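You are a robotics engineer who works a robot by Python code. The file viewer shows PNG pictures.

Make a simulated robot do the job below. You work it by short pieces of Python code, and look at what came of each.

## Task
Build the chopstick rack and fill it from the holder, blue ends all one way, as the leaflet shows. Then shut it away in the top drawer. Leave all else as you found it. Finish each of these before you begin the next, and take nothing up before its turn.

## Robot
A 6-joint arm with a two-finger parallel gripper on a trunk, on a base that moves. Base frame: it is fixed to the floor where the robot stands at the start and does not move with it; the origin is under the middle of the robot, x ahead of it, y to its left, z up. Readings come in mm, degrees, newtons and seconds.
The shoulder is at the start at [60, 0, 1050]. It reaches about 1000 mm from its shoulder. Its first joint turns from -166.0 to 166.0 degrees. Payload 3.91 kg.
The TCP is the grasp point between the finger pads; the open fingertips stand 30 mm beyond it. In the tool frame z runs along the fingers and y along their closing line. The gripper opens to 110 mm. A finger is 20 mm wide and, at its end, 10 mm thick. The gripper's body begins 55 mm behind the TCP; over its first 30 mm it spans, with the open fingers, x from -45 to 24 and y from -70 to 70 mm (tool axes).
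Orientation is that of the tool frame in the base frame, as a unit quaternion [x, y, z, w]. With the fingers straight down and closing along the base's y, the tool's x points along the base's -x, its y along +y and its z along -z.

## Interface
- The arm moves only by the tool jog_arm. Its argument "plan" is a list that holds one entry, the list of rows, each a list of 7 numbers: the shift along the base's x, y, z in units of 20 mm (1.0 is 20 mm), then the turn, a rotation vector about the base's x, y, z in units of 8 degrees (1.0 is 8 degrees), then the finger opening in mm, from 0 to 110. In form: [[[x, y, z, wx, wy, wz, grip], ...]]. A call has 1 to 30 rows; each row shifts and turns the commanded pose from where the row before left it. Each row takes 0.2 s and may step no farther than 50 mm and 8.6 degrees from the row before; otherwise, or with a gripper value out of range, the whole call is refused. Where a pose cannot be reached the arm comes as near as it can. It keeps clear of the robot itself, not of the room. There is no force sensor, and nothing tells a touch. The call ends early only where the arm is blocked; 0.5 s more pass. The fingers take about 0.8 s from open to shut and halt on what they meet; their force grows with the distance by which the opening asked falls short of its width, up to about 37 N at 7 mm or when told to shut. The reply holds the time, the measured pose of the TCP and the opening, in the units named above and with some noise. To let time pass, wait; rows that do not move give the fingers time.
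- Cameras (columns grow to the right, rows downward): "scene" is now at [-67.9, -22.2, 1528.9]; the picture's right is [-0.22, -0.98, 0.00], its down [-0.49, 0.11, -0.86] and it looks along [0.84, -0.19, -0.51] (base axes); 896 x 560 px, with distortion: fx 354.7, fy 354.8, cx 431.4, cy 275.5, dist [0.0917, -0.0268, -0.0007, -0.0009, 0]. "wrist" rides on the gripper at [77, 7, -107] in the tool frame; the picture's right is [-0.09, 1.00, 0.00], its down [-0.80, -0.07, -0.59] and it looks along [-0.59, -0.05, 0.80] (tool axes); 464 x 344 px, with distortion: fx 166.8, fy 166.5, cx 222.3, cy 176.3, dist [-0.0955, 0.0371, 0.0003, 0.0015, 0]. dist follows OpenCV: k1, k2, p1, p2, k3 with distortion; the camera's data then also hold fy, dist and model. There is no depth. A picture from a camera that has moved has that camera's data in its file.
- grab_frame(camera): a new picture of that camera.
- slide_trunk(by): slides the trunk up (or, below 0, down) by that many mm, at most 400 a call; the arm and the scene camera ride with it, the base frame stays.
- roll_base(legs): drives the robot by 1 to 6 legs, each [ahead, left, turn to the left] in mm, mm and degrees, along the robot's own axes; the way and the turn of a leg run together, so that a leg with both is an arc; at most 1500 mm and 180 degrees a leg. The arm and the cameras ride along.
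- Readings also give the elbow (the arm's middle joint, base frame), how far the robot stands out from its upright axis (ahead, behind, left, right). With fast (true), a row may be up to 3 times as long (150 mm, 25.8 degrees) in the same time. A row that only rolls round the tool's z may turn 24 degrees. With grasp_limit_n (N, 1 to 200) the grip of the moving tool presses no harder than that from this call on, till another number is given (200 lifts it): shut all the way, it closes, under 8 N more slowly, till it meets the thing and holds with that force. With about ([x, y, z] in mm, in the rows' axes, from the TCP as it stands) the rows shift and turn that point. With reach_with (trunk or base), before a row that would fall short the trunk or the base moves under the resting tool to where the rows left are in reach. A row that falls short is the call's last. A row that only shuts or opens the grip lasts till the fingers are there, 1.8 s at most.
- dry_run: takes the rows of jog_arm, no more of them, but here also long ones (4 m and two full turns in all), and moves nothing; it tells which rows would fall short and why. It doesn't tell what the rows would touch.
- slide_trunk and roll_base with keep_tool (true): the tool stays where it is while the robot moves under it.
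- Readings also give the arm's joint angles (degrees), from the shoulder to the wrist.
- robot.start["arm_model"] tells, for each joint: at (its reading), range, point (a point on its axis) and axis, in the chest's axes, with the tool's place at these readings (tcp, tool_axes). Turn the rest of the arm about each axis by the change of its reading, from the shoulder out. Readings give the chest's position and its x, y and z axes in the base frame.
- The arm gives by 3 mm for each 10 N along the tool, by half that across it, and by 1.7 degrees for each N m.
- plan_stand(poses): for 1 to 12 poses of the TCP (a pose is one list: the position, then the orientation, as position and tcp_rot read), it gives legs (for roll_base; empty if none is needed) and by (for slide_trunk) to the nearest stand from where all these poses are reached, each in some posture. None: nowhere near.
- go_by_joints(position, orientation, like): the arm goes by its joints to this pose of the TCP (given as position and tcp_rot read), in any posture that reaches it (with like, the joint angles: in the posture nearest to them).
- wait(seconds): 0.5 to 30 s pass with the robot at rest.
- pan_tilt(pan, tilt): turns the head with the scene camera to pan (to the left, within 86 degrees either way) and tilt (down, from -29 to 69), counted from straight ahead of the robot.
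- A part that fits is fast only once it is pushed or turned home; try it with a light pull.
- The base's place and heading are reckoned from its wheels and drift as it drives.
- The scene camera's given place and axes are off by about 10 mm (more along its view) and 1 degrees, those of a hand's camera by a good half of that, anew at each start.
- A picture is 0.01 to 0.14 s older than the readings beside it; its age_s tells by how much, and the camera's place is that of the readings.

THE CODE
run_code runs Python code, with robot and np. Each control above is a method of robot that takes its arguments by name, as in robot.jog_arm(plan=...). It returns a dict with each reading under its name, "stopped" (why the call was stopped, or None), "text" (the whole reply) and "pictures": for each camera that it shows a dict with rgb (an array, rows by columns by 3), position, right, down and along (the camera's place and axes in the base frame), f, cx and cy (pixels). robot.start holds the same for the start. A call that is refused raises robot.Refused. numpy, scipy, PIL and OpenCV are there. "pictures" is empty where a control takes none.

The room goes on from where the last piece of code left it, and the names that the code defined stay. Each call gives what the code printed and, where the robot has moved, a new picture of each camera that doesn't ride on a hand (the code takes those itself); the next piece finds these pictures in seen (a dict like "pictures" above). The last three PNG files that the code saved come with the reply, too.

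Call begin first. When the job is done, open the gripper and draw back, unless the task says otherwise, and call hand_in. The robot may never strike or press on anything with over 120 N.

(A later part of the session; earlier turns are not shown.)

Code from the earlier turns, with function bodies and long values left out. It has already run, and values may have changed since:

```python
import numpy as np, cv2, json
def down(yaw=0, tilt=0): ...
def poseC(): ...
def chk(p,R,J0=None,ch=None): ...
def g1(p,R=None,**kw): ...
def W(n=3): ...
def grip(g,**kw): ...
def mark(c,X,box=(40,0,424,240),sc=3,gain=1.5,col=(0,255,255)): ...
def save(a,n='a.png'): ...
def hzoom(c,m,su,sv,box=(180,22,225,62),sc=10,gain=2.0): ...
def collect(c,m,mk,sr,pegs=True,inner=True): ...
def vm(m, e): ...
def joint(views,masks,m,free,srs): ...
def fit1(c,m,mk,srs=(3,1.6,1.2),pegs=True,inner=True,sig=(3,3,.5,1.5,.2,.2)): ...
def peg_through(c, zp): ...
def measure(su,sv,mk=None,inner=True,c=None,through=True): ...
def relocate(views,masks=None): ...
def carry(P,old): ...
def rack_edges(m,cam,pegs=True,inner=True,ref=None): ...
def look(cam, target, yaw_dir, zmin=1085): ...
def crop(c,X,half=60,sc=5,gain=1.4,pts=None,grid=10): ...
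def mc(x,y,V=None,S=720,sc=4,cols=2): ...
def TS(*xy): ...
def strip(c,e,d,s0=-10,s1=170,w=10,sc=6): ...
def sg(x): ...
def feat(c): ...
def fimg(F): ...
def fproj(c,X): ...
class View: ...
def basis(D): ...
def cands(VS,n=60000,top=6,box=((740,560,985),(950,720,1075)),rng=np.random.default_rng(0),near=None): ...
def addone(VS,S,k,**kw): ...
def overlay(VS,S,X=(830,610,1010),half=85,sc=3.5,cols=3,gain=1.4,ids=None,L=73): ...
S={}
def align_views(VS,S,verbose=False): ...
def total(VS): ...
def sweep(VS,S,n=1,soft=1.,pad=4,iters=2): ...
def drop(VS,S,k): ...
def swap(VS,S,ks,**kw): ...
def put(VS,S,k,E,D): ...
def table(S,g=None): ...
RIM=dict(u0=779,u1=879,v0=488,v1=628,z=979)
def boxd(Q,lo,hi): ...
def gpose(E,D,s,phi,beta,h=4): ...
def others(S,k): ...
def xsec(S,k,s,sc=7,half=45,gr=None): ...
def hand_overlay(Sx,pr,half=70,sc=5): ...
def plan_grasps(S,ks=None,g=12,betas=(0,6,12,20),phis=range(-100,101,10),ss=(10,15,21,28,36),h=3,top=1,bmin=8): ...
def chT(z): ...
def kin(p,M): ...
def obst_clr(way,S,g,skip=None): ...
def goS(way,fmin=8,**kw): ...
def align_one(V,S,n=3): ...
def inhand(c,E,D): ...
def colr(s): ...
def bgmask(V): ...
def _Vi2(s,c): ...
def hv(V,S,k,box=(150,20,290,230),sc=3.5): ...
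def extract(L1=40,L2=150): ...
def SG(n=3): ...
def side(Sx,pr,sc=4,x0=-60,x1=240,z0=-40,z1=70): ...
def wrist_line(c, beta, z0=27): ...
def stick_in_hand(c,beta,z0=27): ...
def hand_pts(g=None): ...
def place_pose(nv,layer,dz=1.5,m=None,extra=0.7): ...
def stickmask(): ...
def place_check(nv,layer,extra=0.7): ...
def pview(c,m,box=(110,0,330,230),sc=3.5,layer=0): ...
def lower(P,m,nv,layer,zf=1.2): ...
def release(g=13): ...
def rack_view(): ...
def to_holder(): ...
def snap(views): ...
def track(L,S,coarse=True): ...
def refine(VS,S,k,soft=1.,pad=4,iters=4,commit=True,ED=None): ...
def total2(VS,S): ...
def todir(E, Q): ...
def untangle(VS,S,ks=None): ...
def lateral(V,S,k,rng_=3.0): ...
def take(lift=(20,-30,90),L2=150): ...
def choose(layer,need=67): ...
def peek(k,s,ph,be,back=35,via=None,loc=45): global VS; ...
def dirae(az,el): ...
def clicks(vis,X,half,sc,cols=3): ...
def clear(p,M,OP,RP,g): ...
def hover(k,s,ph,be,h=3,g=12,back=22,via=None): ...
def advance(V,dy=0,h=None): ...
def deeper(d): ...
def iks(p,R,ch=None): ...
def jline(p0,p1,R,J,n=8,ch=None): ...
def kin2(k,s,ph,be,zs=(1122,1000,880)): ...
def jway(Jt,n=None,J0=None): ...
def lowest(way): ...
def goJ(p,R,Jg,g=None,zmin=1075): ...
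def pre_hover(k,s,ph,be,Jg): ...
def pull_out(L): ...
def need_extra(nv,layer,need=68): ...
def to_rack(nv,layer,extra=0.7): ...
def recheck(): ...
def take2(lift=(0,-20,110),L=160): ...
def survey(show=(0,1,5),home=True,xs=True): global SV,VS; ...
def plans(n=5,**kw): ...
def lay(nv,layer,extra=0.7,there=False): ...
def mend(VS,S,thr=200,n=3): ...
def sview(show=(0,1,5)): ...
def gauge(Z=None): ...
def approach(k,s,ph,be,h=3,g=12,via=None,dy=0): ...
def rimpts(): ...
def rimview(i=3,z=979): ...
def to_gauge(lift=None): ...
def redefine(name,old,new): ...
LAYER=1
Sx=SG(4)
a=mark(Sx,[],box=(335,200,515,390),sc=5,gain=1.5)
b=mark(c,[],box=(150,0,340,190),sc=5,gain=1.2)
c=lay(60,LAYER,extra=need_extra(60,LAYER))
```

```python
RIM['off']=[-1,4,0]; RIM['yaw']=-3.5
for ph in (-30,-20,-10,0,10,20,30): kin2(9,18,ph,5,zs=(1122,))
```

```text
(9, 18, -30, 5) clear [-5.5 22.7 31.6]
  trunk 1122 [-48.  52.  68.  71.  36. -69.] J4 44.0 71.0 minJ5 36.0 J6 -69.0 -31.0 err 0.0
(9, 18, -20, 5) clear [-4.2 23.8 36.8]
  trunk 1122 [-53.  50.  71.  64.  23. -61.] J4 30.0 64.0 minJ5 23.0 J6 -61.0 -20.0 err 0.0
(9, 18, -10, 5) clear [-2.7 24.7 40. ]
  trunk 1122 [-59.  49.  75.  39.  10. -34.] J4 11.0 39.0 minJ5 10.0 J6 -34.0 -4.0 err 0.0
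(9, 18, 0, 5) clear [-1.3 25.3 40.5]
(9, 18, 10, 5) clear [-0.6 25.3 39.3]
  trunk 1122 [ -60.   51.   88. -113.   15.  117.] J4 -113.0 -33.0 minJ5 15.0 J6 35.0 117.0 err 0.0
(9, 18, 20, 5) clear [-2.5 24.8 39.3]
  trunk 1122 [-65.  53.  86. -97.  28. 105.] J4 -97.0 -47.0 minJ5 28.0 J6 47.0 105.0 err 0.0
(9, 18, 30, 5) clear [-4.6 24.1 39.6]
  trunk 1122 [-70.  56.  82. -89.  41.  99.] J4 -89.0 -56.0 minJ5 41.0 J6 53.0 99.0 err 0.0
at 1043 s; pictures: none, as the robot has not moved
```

```python
kin2(9,17,14,3,zs=(1122,))
g1((760,560,1220),down(20),g=12); pre_hover(9,17,14,3,[-62,50,0,88,-100,20,105])
V2=approach(9,17,14,3,h=3.5,g=12)
```

```text
(9, 17, 14, 3) clear [-1.1 26.  45.1]
  trunk 1122 [-63.  52.  86. -96.  21. 102.] J4 -96.0 -36.0 minJ5 21.0 J6 37.0 102.0 err 0.0
goJ [-70.  35.  85. -57.  31.  64.] lowest 1160 clr [99. 99. 99.]
clear [-1.6 25.8 44.7]
lat 0.19 {'s': 16.5, 'y': -2.47, 'z': 42.9, 'yaw': 0.2, 'beta': -3.4} J [-63.7, 49.7, 0.0, 88.1, -96.2, 20.7, 102.9]
lat 0.39 {'s': 15.8, 'y': -0.51, 'z': 26.6, 'yaw': 0.1, 'beta': -3.5} J [-62.7, 51.7, 0.0, 86.1, -97.3, 20.1, 103.3]
at 1054 s; pictures: scene, b.png
```

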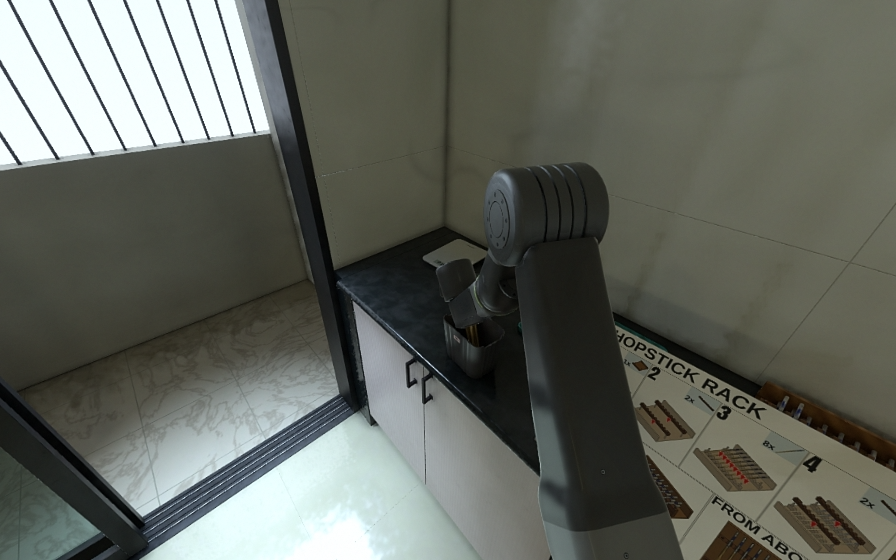

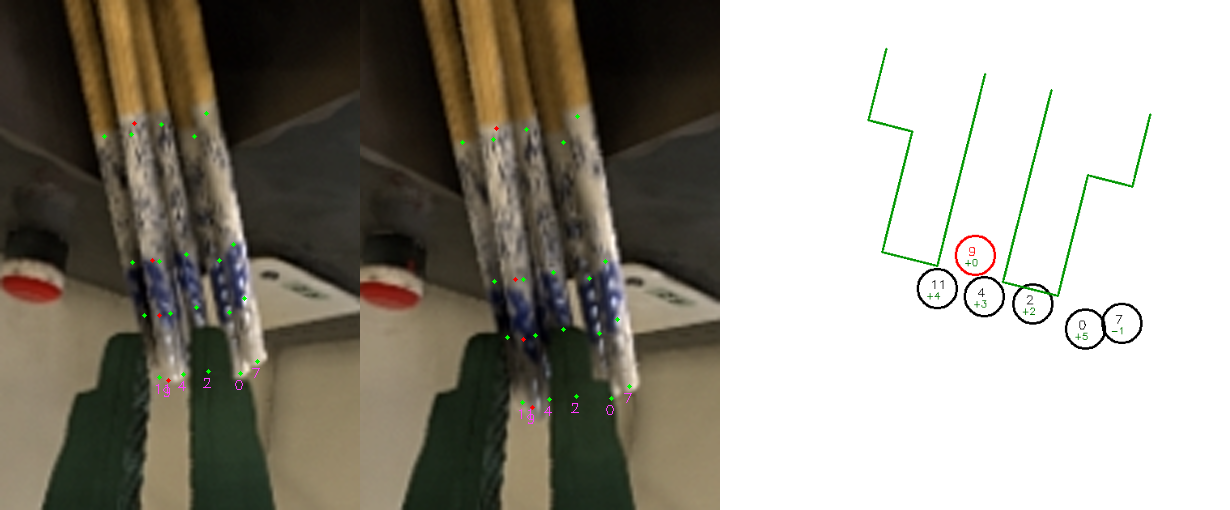

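```python
take2(L=150)
```

```text
grip 5.2
(array([300., 203., 324., 196.]), np.float64(0.0))
grip 5.5
goJ [-70.  40.  47.   0.  93. 114.] lowest 1109 clr [99. 99. 99.]
side fit (score,z,beta) [11.3 25.  -1. ] planned -3
{'s': 15.6, 'psi': -0.02, 'beta': -1.5, 'z': 23.0, 'warm': 0.21, 'bg': 0.02, 'held': 1.0} grip 5.5
{36: 0.7, 12: 0.7, -12: 0.7, -36: 0.7, -60: 0.7, -84: 1.2}
at 1066 s; pictures: scene, a.png
```

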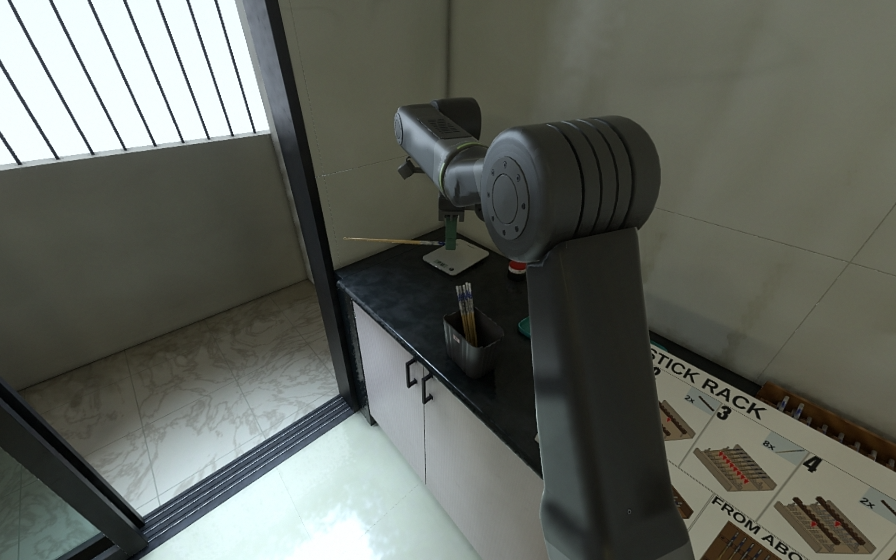

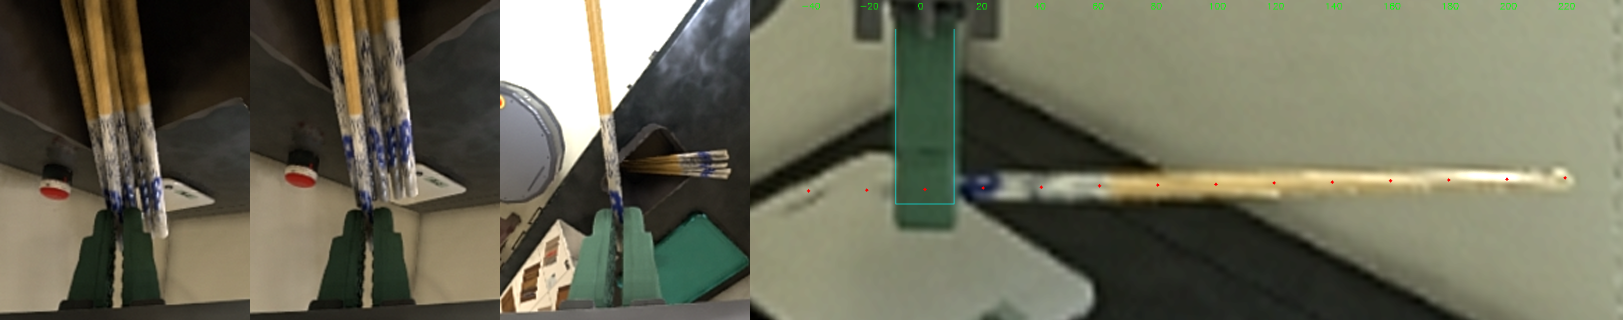

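```python
c=lay(36,LAYER,extra=need_extra(36,LAYER))
survey()
```

```text
room 92
rack [1132.8  -67.9   -0.5  856.3   -0.    -0. ] end u 116.7 dv far/near [ 0.4 -0. ] z far/near [24.5 22.6]
rack [1132.5  -68.5   -0.5  855.9   -0.     0. ] end u 120.8 dv far/near [1.  0.5] z far/near [ 0.5 -0.7]
ERR [0.7 4.6 0.7] 0.7
moved {2: 3.5, 7: 1.5, 11: 1.9, 0: 7.9, 4: 5.0}
gain {2: 1121, 7: 1087, 11: 1015, 0: 729, 4: 1042}
0 [ 882.5  666.6 1012.6] az 60 el 39 tip [788. 505. 862.] 730
2 [ 888.8  658.4 1018.2] az 58 el 40 tip [792. 503. 862.] 1121
4 [ 898.1  656.2 1023.5] az 56 el 42 tip [799. 507. 863.] 1041
7 [ 874.1  669.2 1014.7] az 61 el 40 tip [786. 507. 862.] 1089
11 [ 900.8  648.6 1022.3] az 55 el 42 tip [800. 502. 862.] 1013
(1.99, 7, 15, 70, 0, 2.5, 41) z [ 0.93 -0.26 -0.26] [[-78, 75, 53, -76, 83, 79]]
(0.59, 11, 15, -70, 0, 1.3, 48) z [-0.64  0.72 -0.25] [[-40, 73, 35, 75, 88, -62]]
(-4.9, 2, 36, 20, 0, -4.9, 41) z [ 0.61  0.34 -0.72] [[-66, 53, 84, -81, 25, 86]]
(-5.88, 4, 36, -10, 0, -5.9, 43) z [ 0.22  0.64 -0.73] [[-58, 50, 72, 32, 18, -30]]
(-8.8, 0, 15, 20, 6, -8.7, 36) z [ 0.63  0.4  -0.66] [[-65, 54, 83, -94, 23, 95]]
at 1098 s; pictures: scene, b.png, a.png
```

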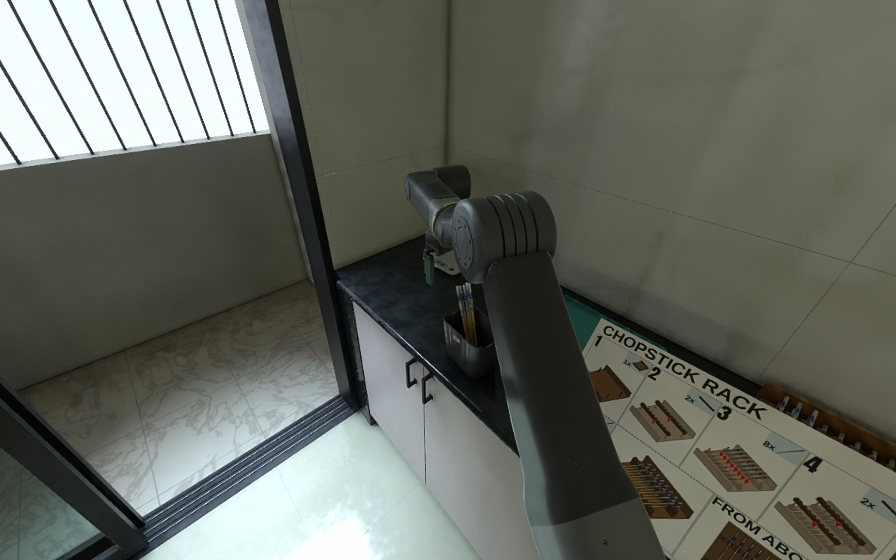

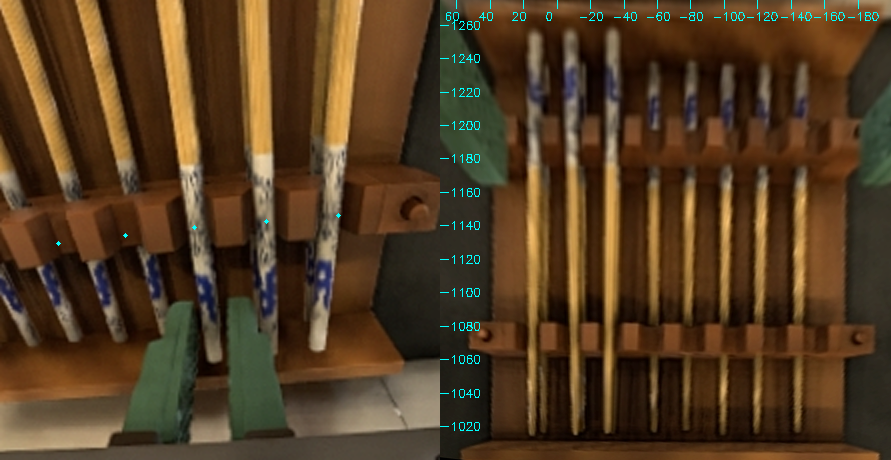

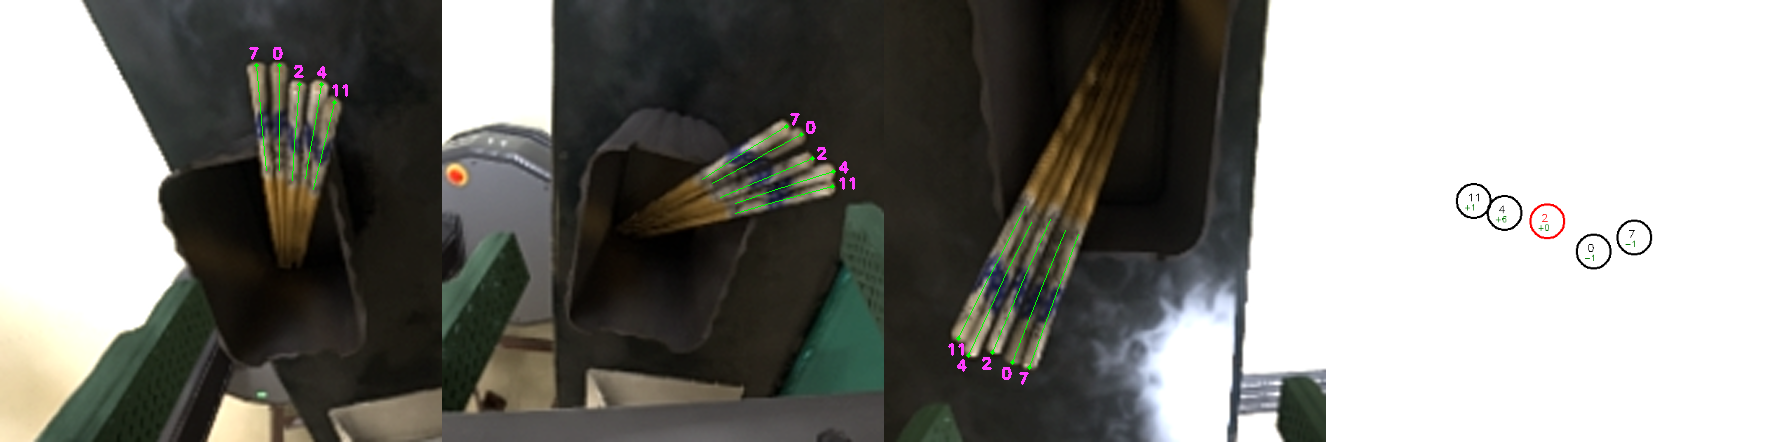

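```python
for ph in (40,50,60): kin2(7,17,ph,4,zs=(1122,))
for ph in (-50,-60,-70): kin2(11,17,ph,4,zs=(1122,))
```

```text
(7, 17, 40, 4) clear [-0.2 26.1 38.9]
  trunk 1122 [-73.  60.  77. -84.  47.  89.] J4 -84.0 -57.0 minJ5 47.0 J6 45.0 89.0 err 0.0
(7, 17, 50, 4) clear [ 0.5 26.7 35.9]
  trunk 1122 [-76.  64.  71. -82.  59.  87.] J4 -82.0 -63.0 minJ5 59.0 J6 45.0 87.0 err 0.0
(7, 17, 60, 4) clear [ 1.1 26.9 34.3]
  trunk 1122 [-77.  69.  64. -81.  70.  85.] J4 -81.0 -70.0 minJ5 70.0 J6 41.0 85.0 err 6.8
(11, 17, -50, 4) clear [-0.8 24.4 23.2]
  trunk 1122 [-42.  62.  53.  73.  64. -68.] J4 61.0 73.0 minJ5 64.0 J6 -68.0 -34.0 err 0.0
(11, 17, -60, 4) clear [-0.  24.  27.6]
  trunk 1122 [-40.  67.  46.  75.  76. -68.] J4 69.0 75.0 minJ5 76.0 J6 -68.0 -34.0 err 9.2
(11, 17, -70, 4) clear [ 0.8 23.7 38. ]
  trunk 1122 [-39.  73.  38.  79.  86. -66.] J4 77.0 79.0 minJ5 84.0 J6 -66.0 -36.0 err 26.9
at 1098 s; pictures: none, as the robot has not moved
```

```python
g1((760,560,1220),down(20),g=12); pre_hover(7,17,52,4,[-70,50,0,90,-110,55,100])
V2=approach(7,17,52,4,h=3.7,g=12)
```

```text
goJ [-82.  50.  68. -71.  70.  70.] lowest 1140 clr [99. 99. 99.]
clear [-0.1 26.6 35.2]
lat -0.59 {'s': 19.0, 'y': -0.52, 'z': 42.2, 'yaw': -0.2, 'beta': -4.2} J [-77.3, 64.1, 0.0, 71.1, -81.0, 62.4, 87.7]
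lat -0.8 {'s': 19.8, 'y': -0.51, 'z': 25.5, 'yaw': -0.2, 'beta': -4.1} J [-76.0, 65.2, 0.0, 70.1, -81.8, 61.4, 87.6]
at 1110 s; pictures: scene, b.png
```

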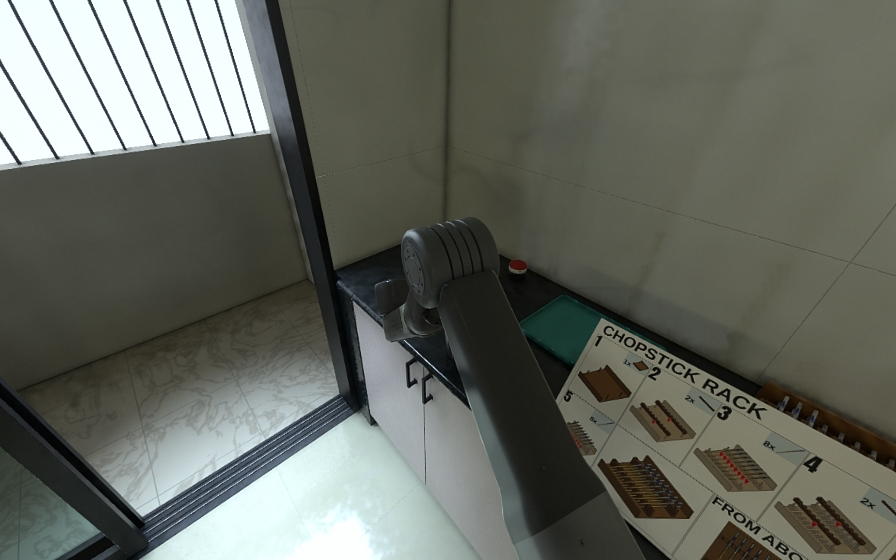

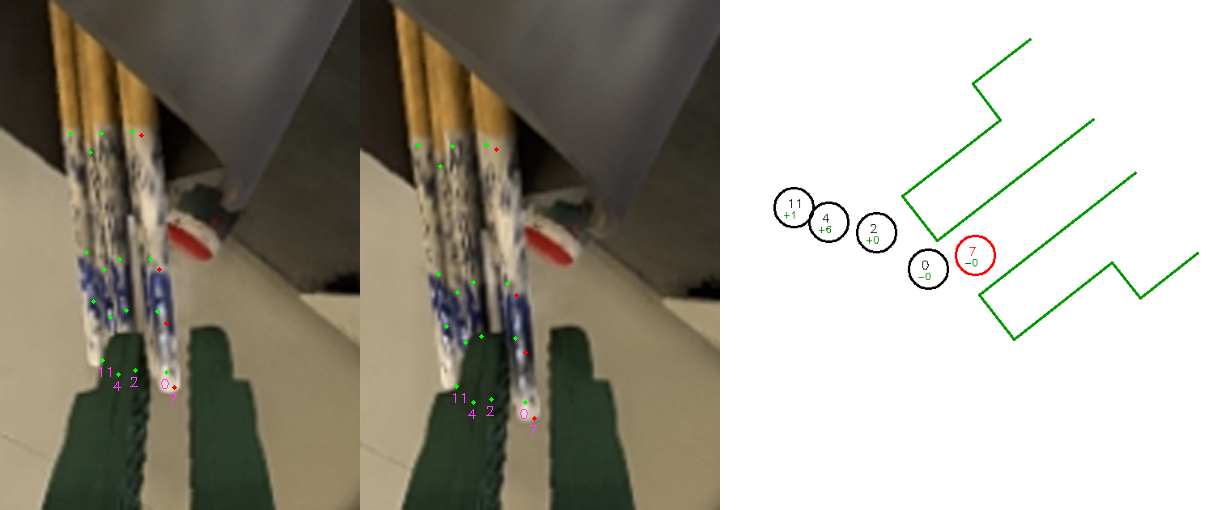

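```python
take2(L=150)
```

```text
grip 6.0
(array([344., 308., 359., 153.]), np.float64(0.0))
grip 6.0
goJ [-70.  40.  47.   0.  93. 114.] lowest 1087 clr [99. 99. 99.]
side fit (score,z,beta) [12.3 29.  -1.5] planned -4
{'s': 18.1, 'psi': 0.02, 'beta': -2.0, 'z': 26.3, 'warm': 0.22, 'bg': 0.02, 'held': 1.0} grip 6.0
{12: 0.7, -12: 0.7, -36: 0.7, -60: 0.7, -84: 0.7}
at 1123 s; pictures: scene, a.png
```

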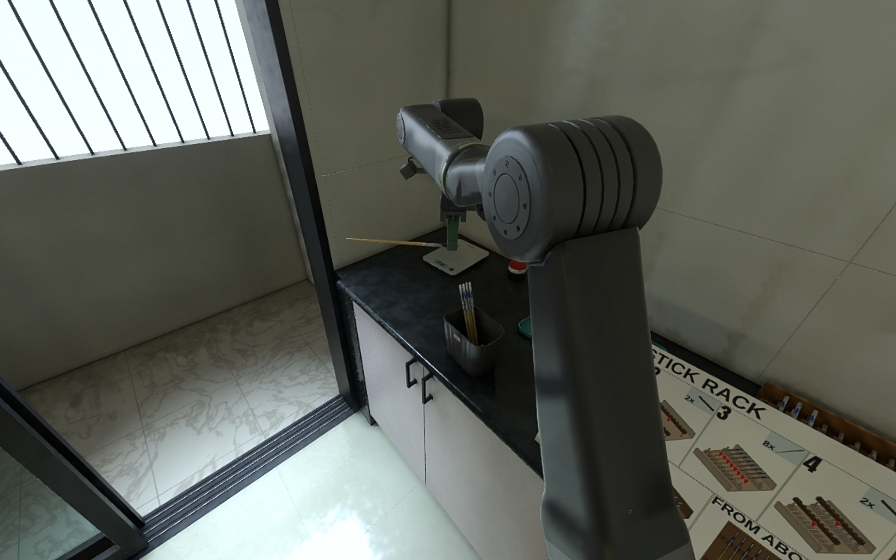

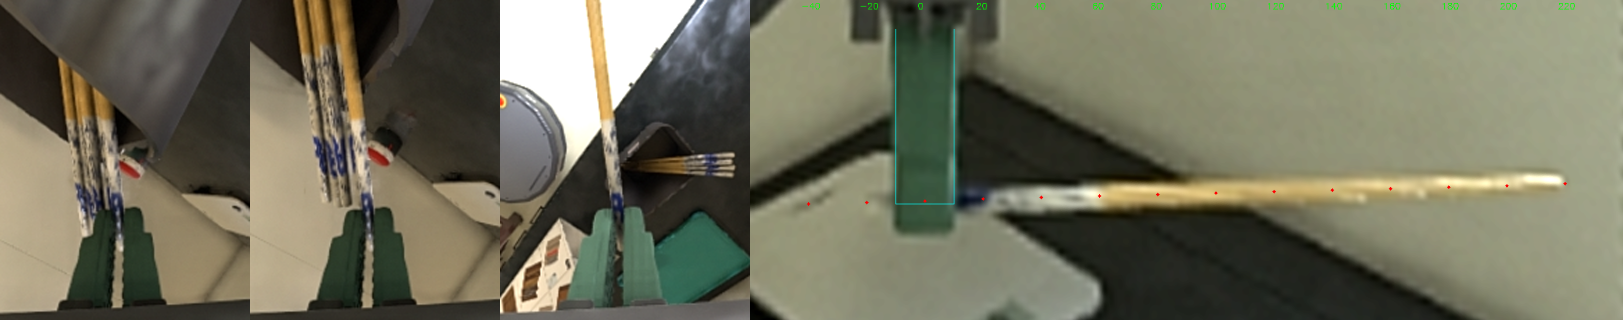

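```python
c=lay(12,LAYER,extra=need_extra(12,LAYER))
survey()
```

```text
room 95
rack [1132.5  -67.9   -0.5  857.1   -0.    -0. ] end u 120.4 dv far/near [0.3 0.6] z far/near [23.2 20.9]
rack [1132.7  -68.7   -0.6  856.5   -0.    -0. ] end u 117.6 dv far/near [-1.2 -1. ] z far/near [ 0.5 -1.6]
moved {2: 4.5, 11: 4.5, 0: 5.0, 4: 4.1}
gain {2: 1100, 11: 1193, 0: 987, 4: 1004}
0 [ 886.4  669.6 1012.4] az 60 el 39 tip [792. 507. 863.] 987
2 [ 890.8  662.4 1018.4] az 59 el 41 tip [798. 506. 862.] 1100
4 [ 899.3  659.2 1021.1] az 58 el 41 tip [803. 507. 863.] 1003
11 [ 904.2  651.4 1023.3] az 56 el 42 tip [804. 505. 862.] 1193
(2.49, 11, 15, -60, 0, 2.7, 42) z [-0.53  0.77 -0.37] [[-41, 68, 42, 71, 78, -64]]
(-0.18, 0, 15, 100, 0, 1.7, 45) z [ 0.8  -0.59  0.14] []
(-4.1, 2, 36, 20, 0, -4.2, 39) z [ 0.61  0.35 -0.71] [[-66, 54, 84, -82, 24, 86]]
(-7.65, 4, 36, 0, 6, -7.9, 27) z [ 0.39  0.62 -0.68] []
at 1156 s; pictures: scene, b.png, a.png
```

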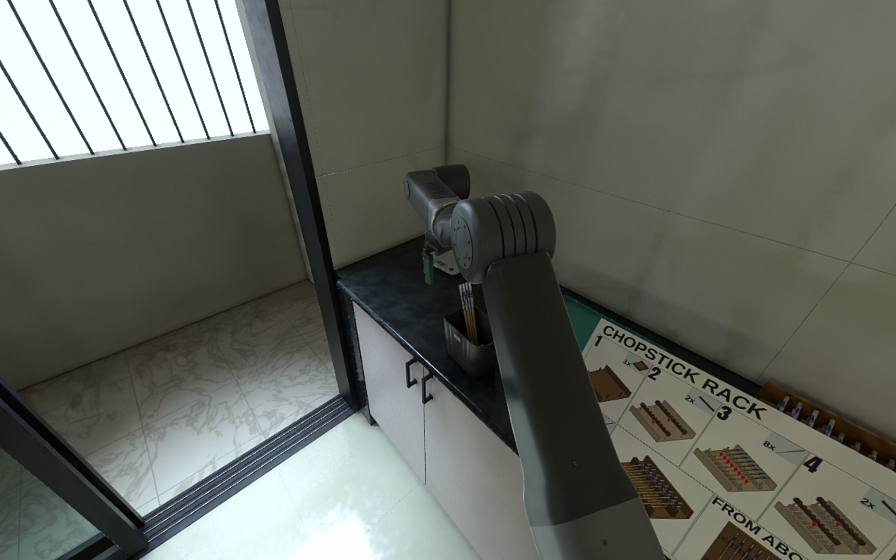

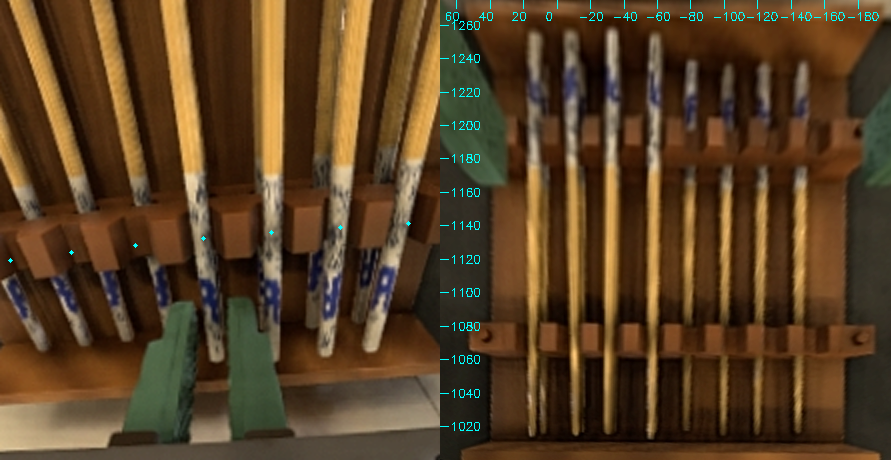

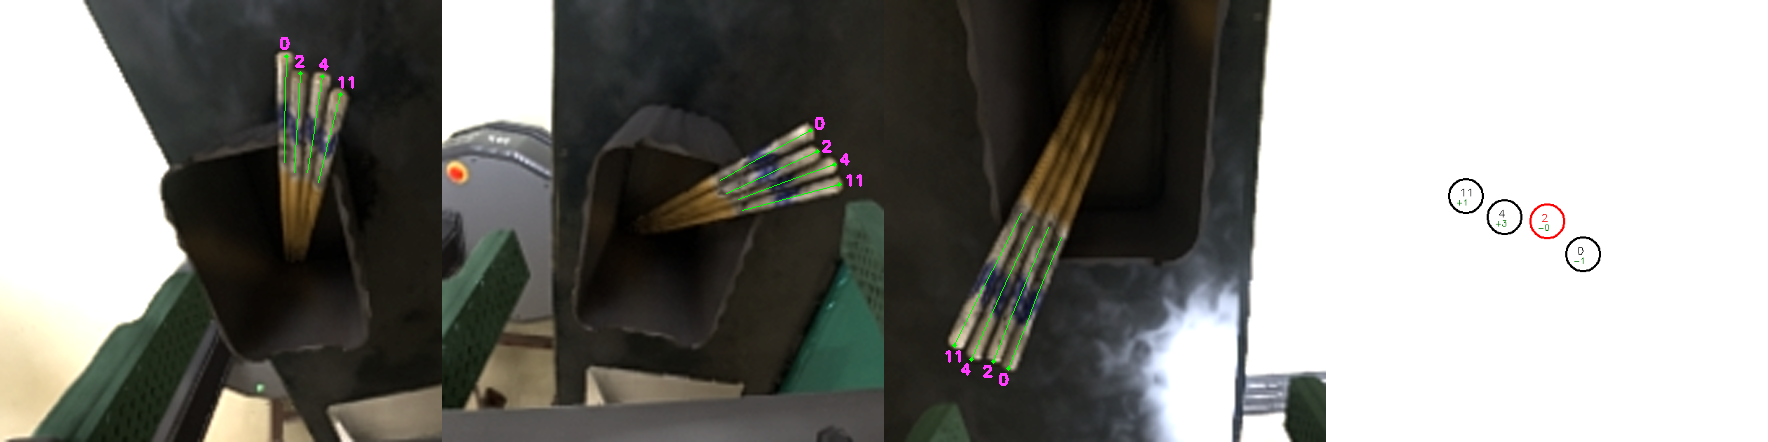

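```python
RIM['off']=[2.5,7.5,0]
for ph in (-45,-52,-60): kin2(11,17,ph,4,zs=(1122,))
grip(12)
V2=approach(11,17,-52,4,h=4,g=12)
```

```text
(11, 17, -45, 4) clear [ 0.9 25.2 24.5]
  trunk 1122 [-43.  60.  55.  71.  59. -68.] J4 57.0 71.0 minJ5 59.0 J6 -68.0 -34.0 err 0.0
(11, 17, -52, 4) clear [ 1.4 24.9 24.3]
  trunk 1122 [-42.  63.  51.  73.  67. -68.] J4 62.0 73.0 minJ5 67.0 J6 -68.0 -33.0 err 0.0
(11, 17, -60, 4) clear [ 2.  24.5 28.5]
  trunk 1122 [-40.  68.  45.  75.  76. -67.] J4 69.0 75.0 minJ5 76.0 J6 -67.0 -34.0 err 11.8
clear [ 0.4 24.7 23.5]
lat 1.6 {'s': 15.4, 'y': -1.67, 'z': 40.7, 'yaw': -0.2, 'beta': -4.2} J [-40.6, 62.5, 0.0, 51.9, 72.9, 67.6, -68.3]
lat 1.76 {'s': 17.9, 'y': -0.76, 'z': 24.7, 'yaw': -0.1, 'beta': -4.3} J [-41.8, 63.6, 0.0, 51.0, 73.4, 66.5, -68.1]
at 1167 s; pictures: scene, b.png
```

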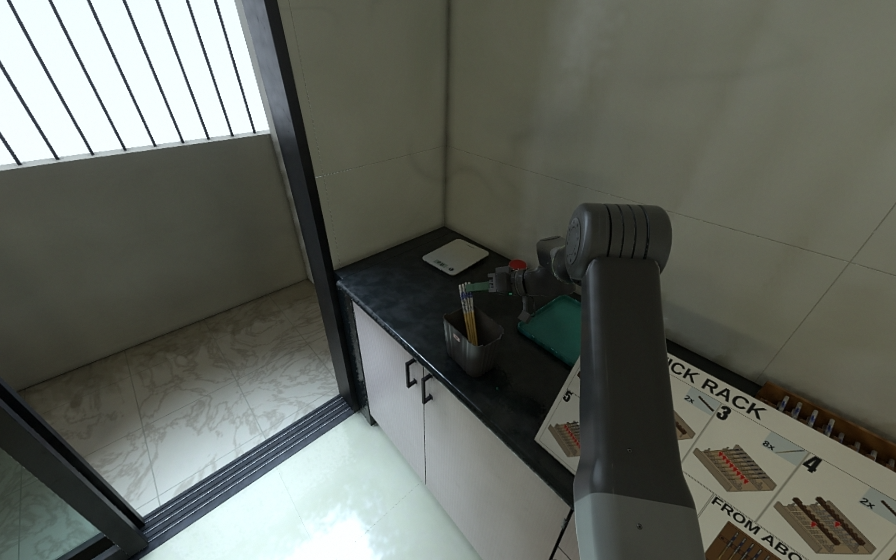

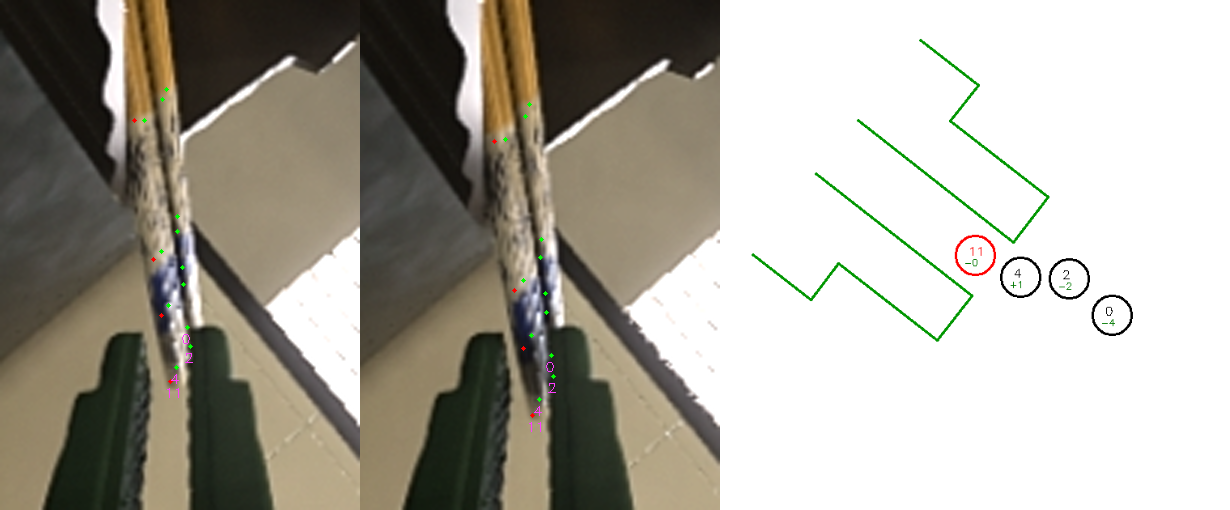

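```python
take2(L=150)
```

```text
grip 5.5
(array([170., 113., 181., 171.]), np.float64(0.0))
grip 5.5
goJ [-70.  40.  47.   0.  93. 114.] lowest 1120 clr [99. 99. 99.]
side fit (score,z,beta) [11.9 27.  -2.5] planned -4
{'s': 17.1, 'psi': 0.03, 'beta': -3.0, 'z': 24.3, 'warm': 0.21, 'bg': 0.02, 'held': 1.0} grip 5.5
{-12: 0.7, -36: 0.7, -60: 0.7, -84: 0.7}
at 1182 s; pictures: scene, a.png
```

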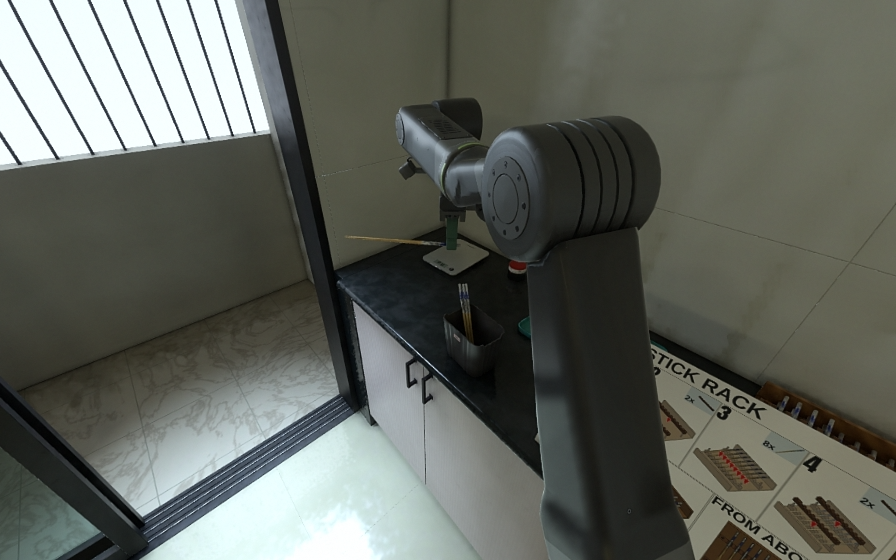

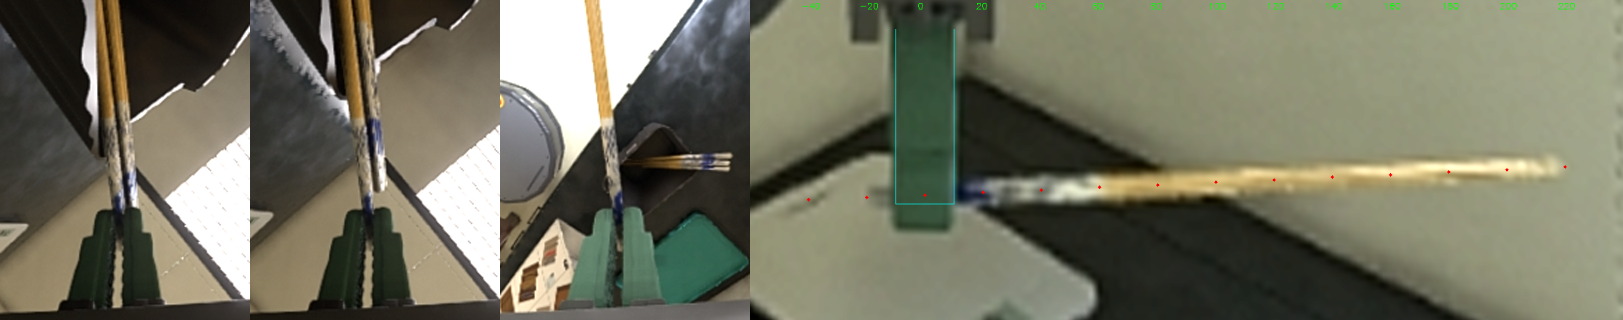

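```python
c=lay(-12,LAYER,extra=need_extra(-12,LAYER))
survey()
```

```text
room 92
rack [1132.8  -69.    -0.6  856.6   -0.     0. ] end u 120.2 dv far/near [-0.3  0.2] z far/near [21.5 20. ]
rack [1132.6  -69.3   -0.6  856.5   -0.    -0. ] end u 119.4 dv far/near [0.2 0.7] z far/near [2.9 1.7]
moved {2: 0.5, 0: 4.2, 4: 3.6}
gain {2: 1117, 0: 1105, 4: 1064}
0 [ 885.3  670.7 1016.3] az 58 el 40 tip [788. 515. 862.] 1105
2 [ 890.7  662.2 1018. ] az 56 el 40 tip [789. 510. 862.] 1118
4 [ 897.7  657.7 1018.2] az 55 el 41 tip [793. 509. 862.] 1064
(0.95, 4, 15, -90, 0, 2.3, 63) z [-0.82  0.57  0.  ] [[-40, 88, 13, 87, 106, -52]]
(0.89, 0, 15, 100, 0, 2.7, 48) z [ 0.78 -0.62  0.13] []
(-4.97, 2, 36, 10, 0, -5.1, 42) z [ 0.5   0.43 -0.75] [[-63, 52, 84, -76, 14, 80]]
at 1214 s; pictures: scene, b.png, a.png
```

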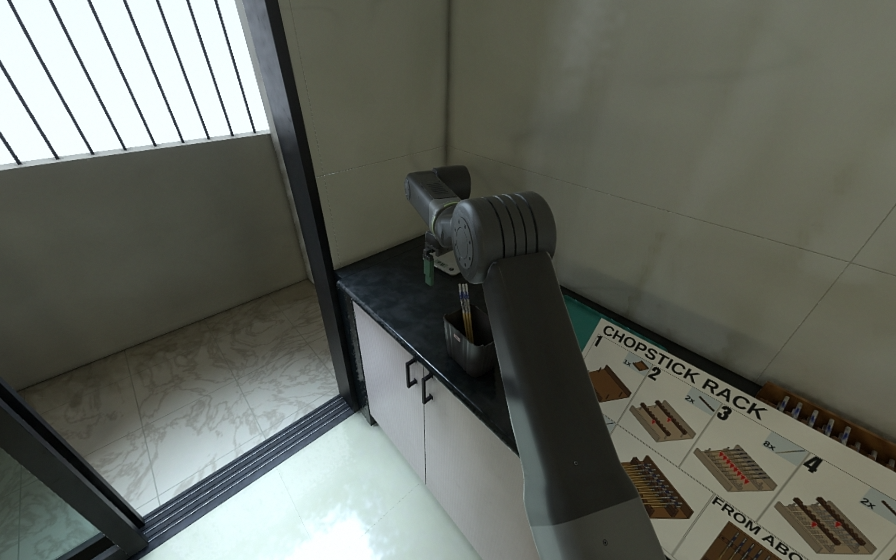

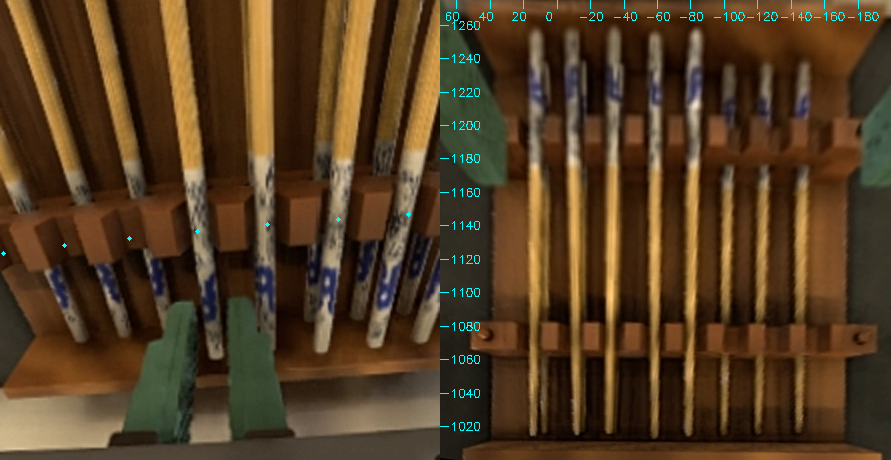

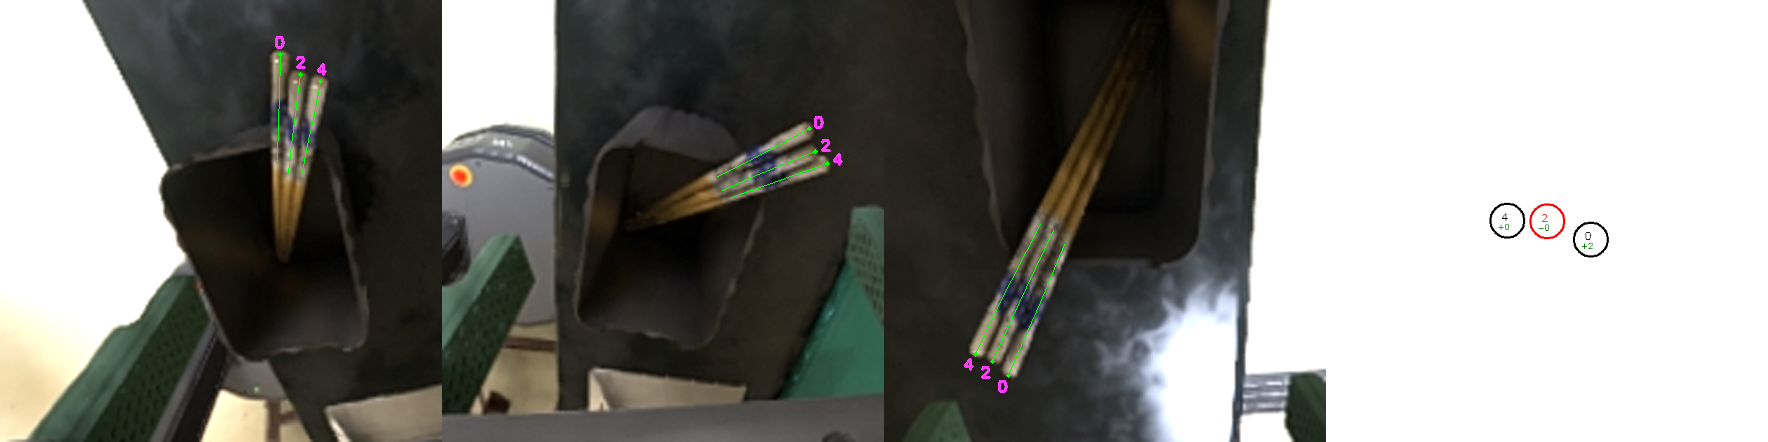

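```python
for ph in (-52,-58,-64): kin2(4,17,ph,5,zs=(1122,))
for ph in (60,70): kin2(0,17,ph,5,zs=(1122,))
```

```text
(4, 17, -52, 5) clear [-1.2 20.9 14. ]
  trunk 1122 [-42.  64.  52.  74.  65. -67.] J4 62.0 74.0 minJ5 65.0 J6 -67.0 -31.0 err 0.0
(4, 17, -58, 5) clear [-0.7 20.8 15.2]
  trunk 1122 [-41.  67.  47.  76.  72. -67.] J4 67.0 76.0 minJ5 72.0 J6 -67.0 -33.0 err 8.5
(4, 17, -64, 5) clear [-0.3 20.7 19.7]
  trunk 1122 [-40.  70.  43.  78.  79. -66.] J4 73.0 78.0 minJ5 79.0 J6 -66.0 -34.0 err 18.7
(0, 17, 60, 5) clear [-1.9 27.2 36.3]
  trunk 1122 [-77.  71.  60. -79.  73.  84.] J4 -79.0 -71.0 minJ5 73.0 J6 42.0 84.0 err 15.6
(0, 17, 70, 5) clear [-0.7 27.2 35.8]
  trunk 1122 [-77.  77.  52. -80.  84.  81.] J4 -80.0 -77.0 minJ5 81.0 J6 44.0 81.0 err 32.7
at 1214 s; pictures: none, as the robot has not moved
```

```python
kin2(4,16,-62,2,zs=(1122,)); grip(12)
V2=approach(4,16,-62,2,h=3.5,g=12)
```

```text
(4, 16, -62, 2) clear [ 0.1 21.8 26.3]
  trunk 1122 [-41.  69.  42.  74.  78. -64.] J4 69.0 74.0 minJ5 78.0 J6 -64.0 -33.0 err 22.5
clear [-0.4 21.8 25.9]
lat -0.93 {'s': 15.7, 'y': 0.66, 'z': 45.1, 'yaw': -0.2, 'beta': -2.1} J [-39.9, 68.2, 0.0, 43.2, 73.5, 79.0, -63.9]
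lat -0.29 {'s': 16.7, 'y': 1.33, 'z': 26.3, 'yaw': -0.1, 'beta': -2.1} J [-41.3, 69.0, 0.0, 42.8, 74.0, 77.6, -63.8]
at 1226 s; pictures: scene, b.png
```

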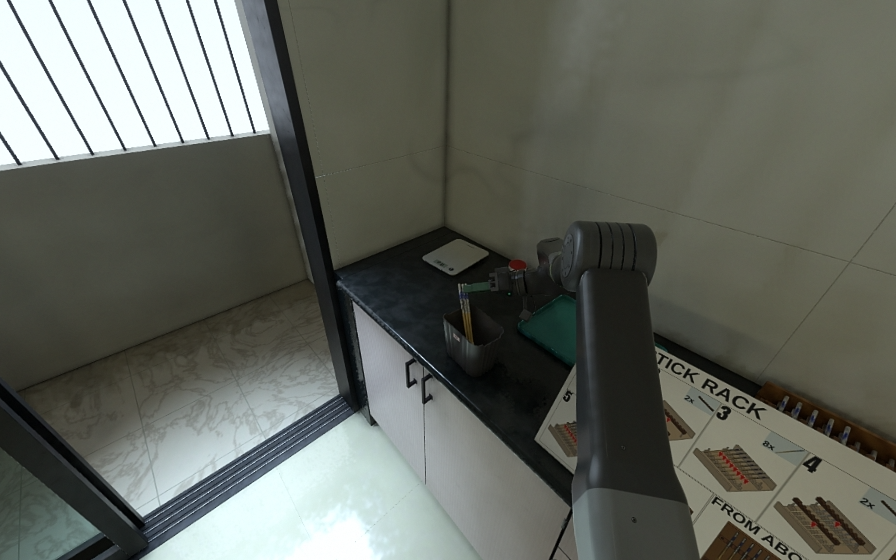

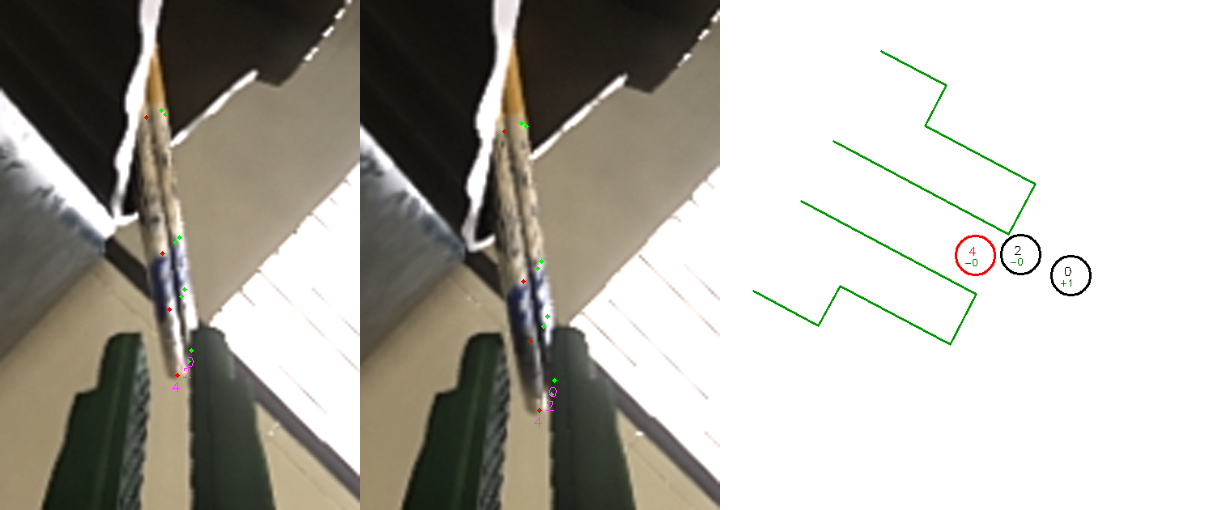

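```python
E,D=S[4]; p,R=poseC()
for L in (140,150,160): print(L,chk(p-D*L,R))
take2(L=120)
```

```text
140 ([-43.0, 78.0, 0.0, 7.0, 70.0, 84.0, -37.0], np.float64(0.0), 136)
150 ([-44.0, 80.0, 0.0, 2.0, 70.0, 85.0, -35.0], np.float64(0.0), 130)
160 ([-44.0, 80.0, 0.0, 2.0, 70.0, 84.0, -34.0], np.float64(5.5), 133)
grip 6.1
(array([132., 132., 159., 162.]), np.float64(0.0))
grip 6.0
goJ [-70.  40.  47.   0.  93. 114.] lowest 1122 clr [99. 99. 99.]
side fit (score,z,beta) [12.  27.5 -1. ] planned -2
{'s': 15.1, 'psi': 0.04, 'beta': -1.5, 'z': 24.8, 'warm': 0.21, 'bg': 0.02, 'held': 1.0} grip 6.0
{-36: 0.7, -60: 0.7, -84: 1.2}
at 1240 s; pictures: scene, a.png
```

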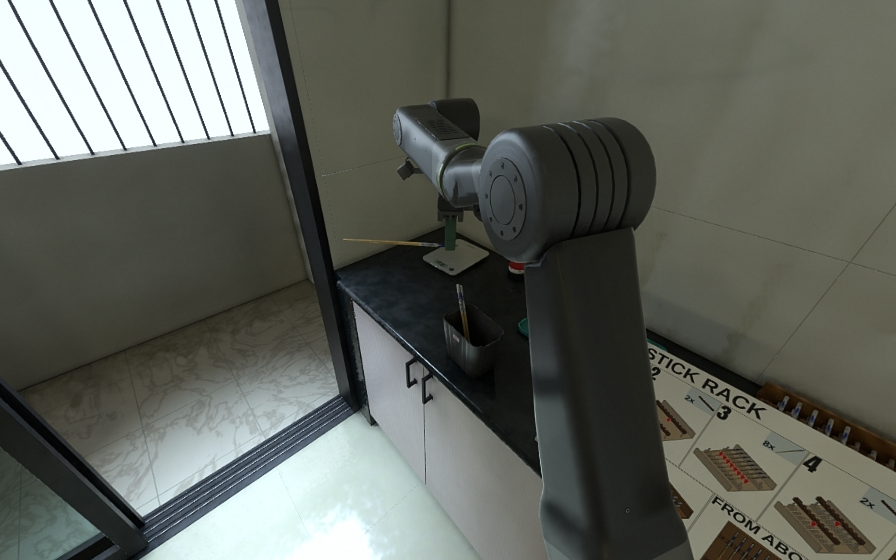

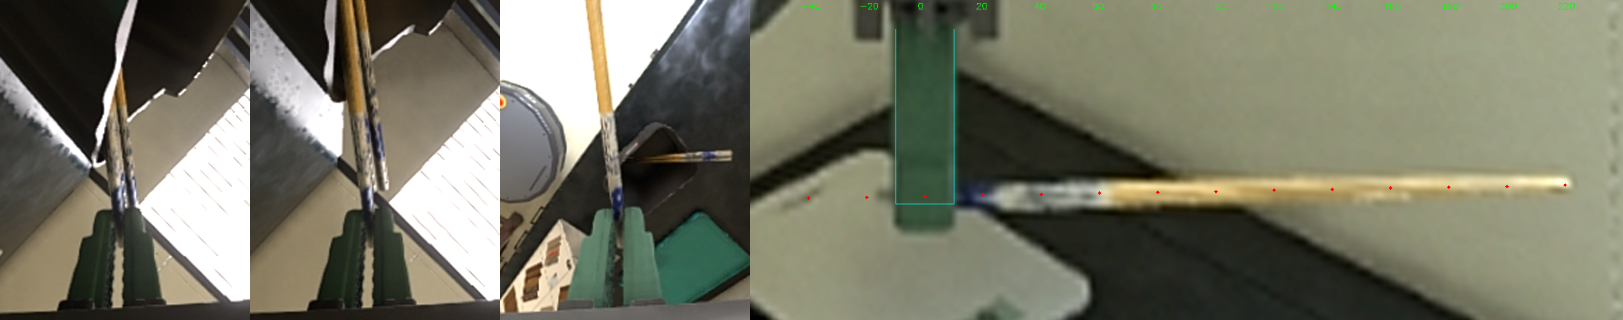

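```python
c=lay(-36,LAYER,extra=need_extra(-36,LAYER))
survey()
```

```text
room 80
rack [1133.   -68.1   -0.5  855.9   -0.     0. ] end u 120.6 dv far/near [0.8 0.5] z far/near [22.7 21. ]
rack [1132.7  -68.4   -0.6  857.1   -0.     0.1] end u 119.5 dv far/near [-0.9 -1.4] z far/near [2.4 1.2]
moved {2: 8.1, 0: 7.1}
gain {2: 871, 0: 1225}
0 [ 878.4  671.5 1017.6] az 59 el 41 tip [785. 515. 862.] 1224
2 [ 886.4  666.6 1012.8] az 58 el 39 tip [787. 509. 862.] 874
(2.74, 0, 15, 60, 0, 2.9, 45) z [ 0.91 -0.16 -0.38] [[-77, 71, 58, -74, 74, 80]]
(1.13, 2, 15, -100, 0, 2.9, 56) z [-0.89  0.43  0.13] []
at 1272 s; pictures: scene, b.png, a.png
```

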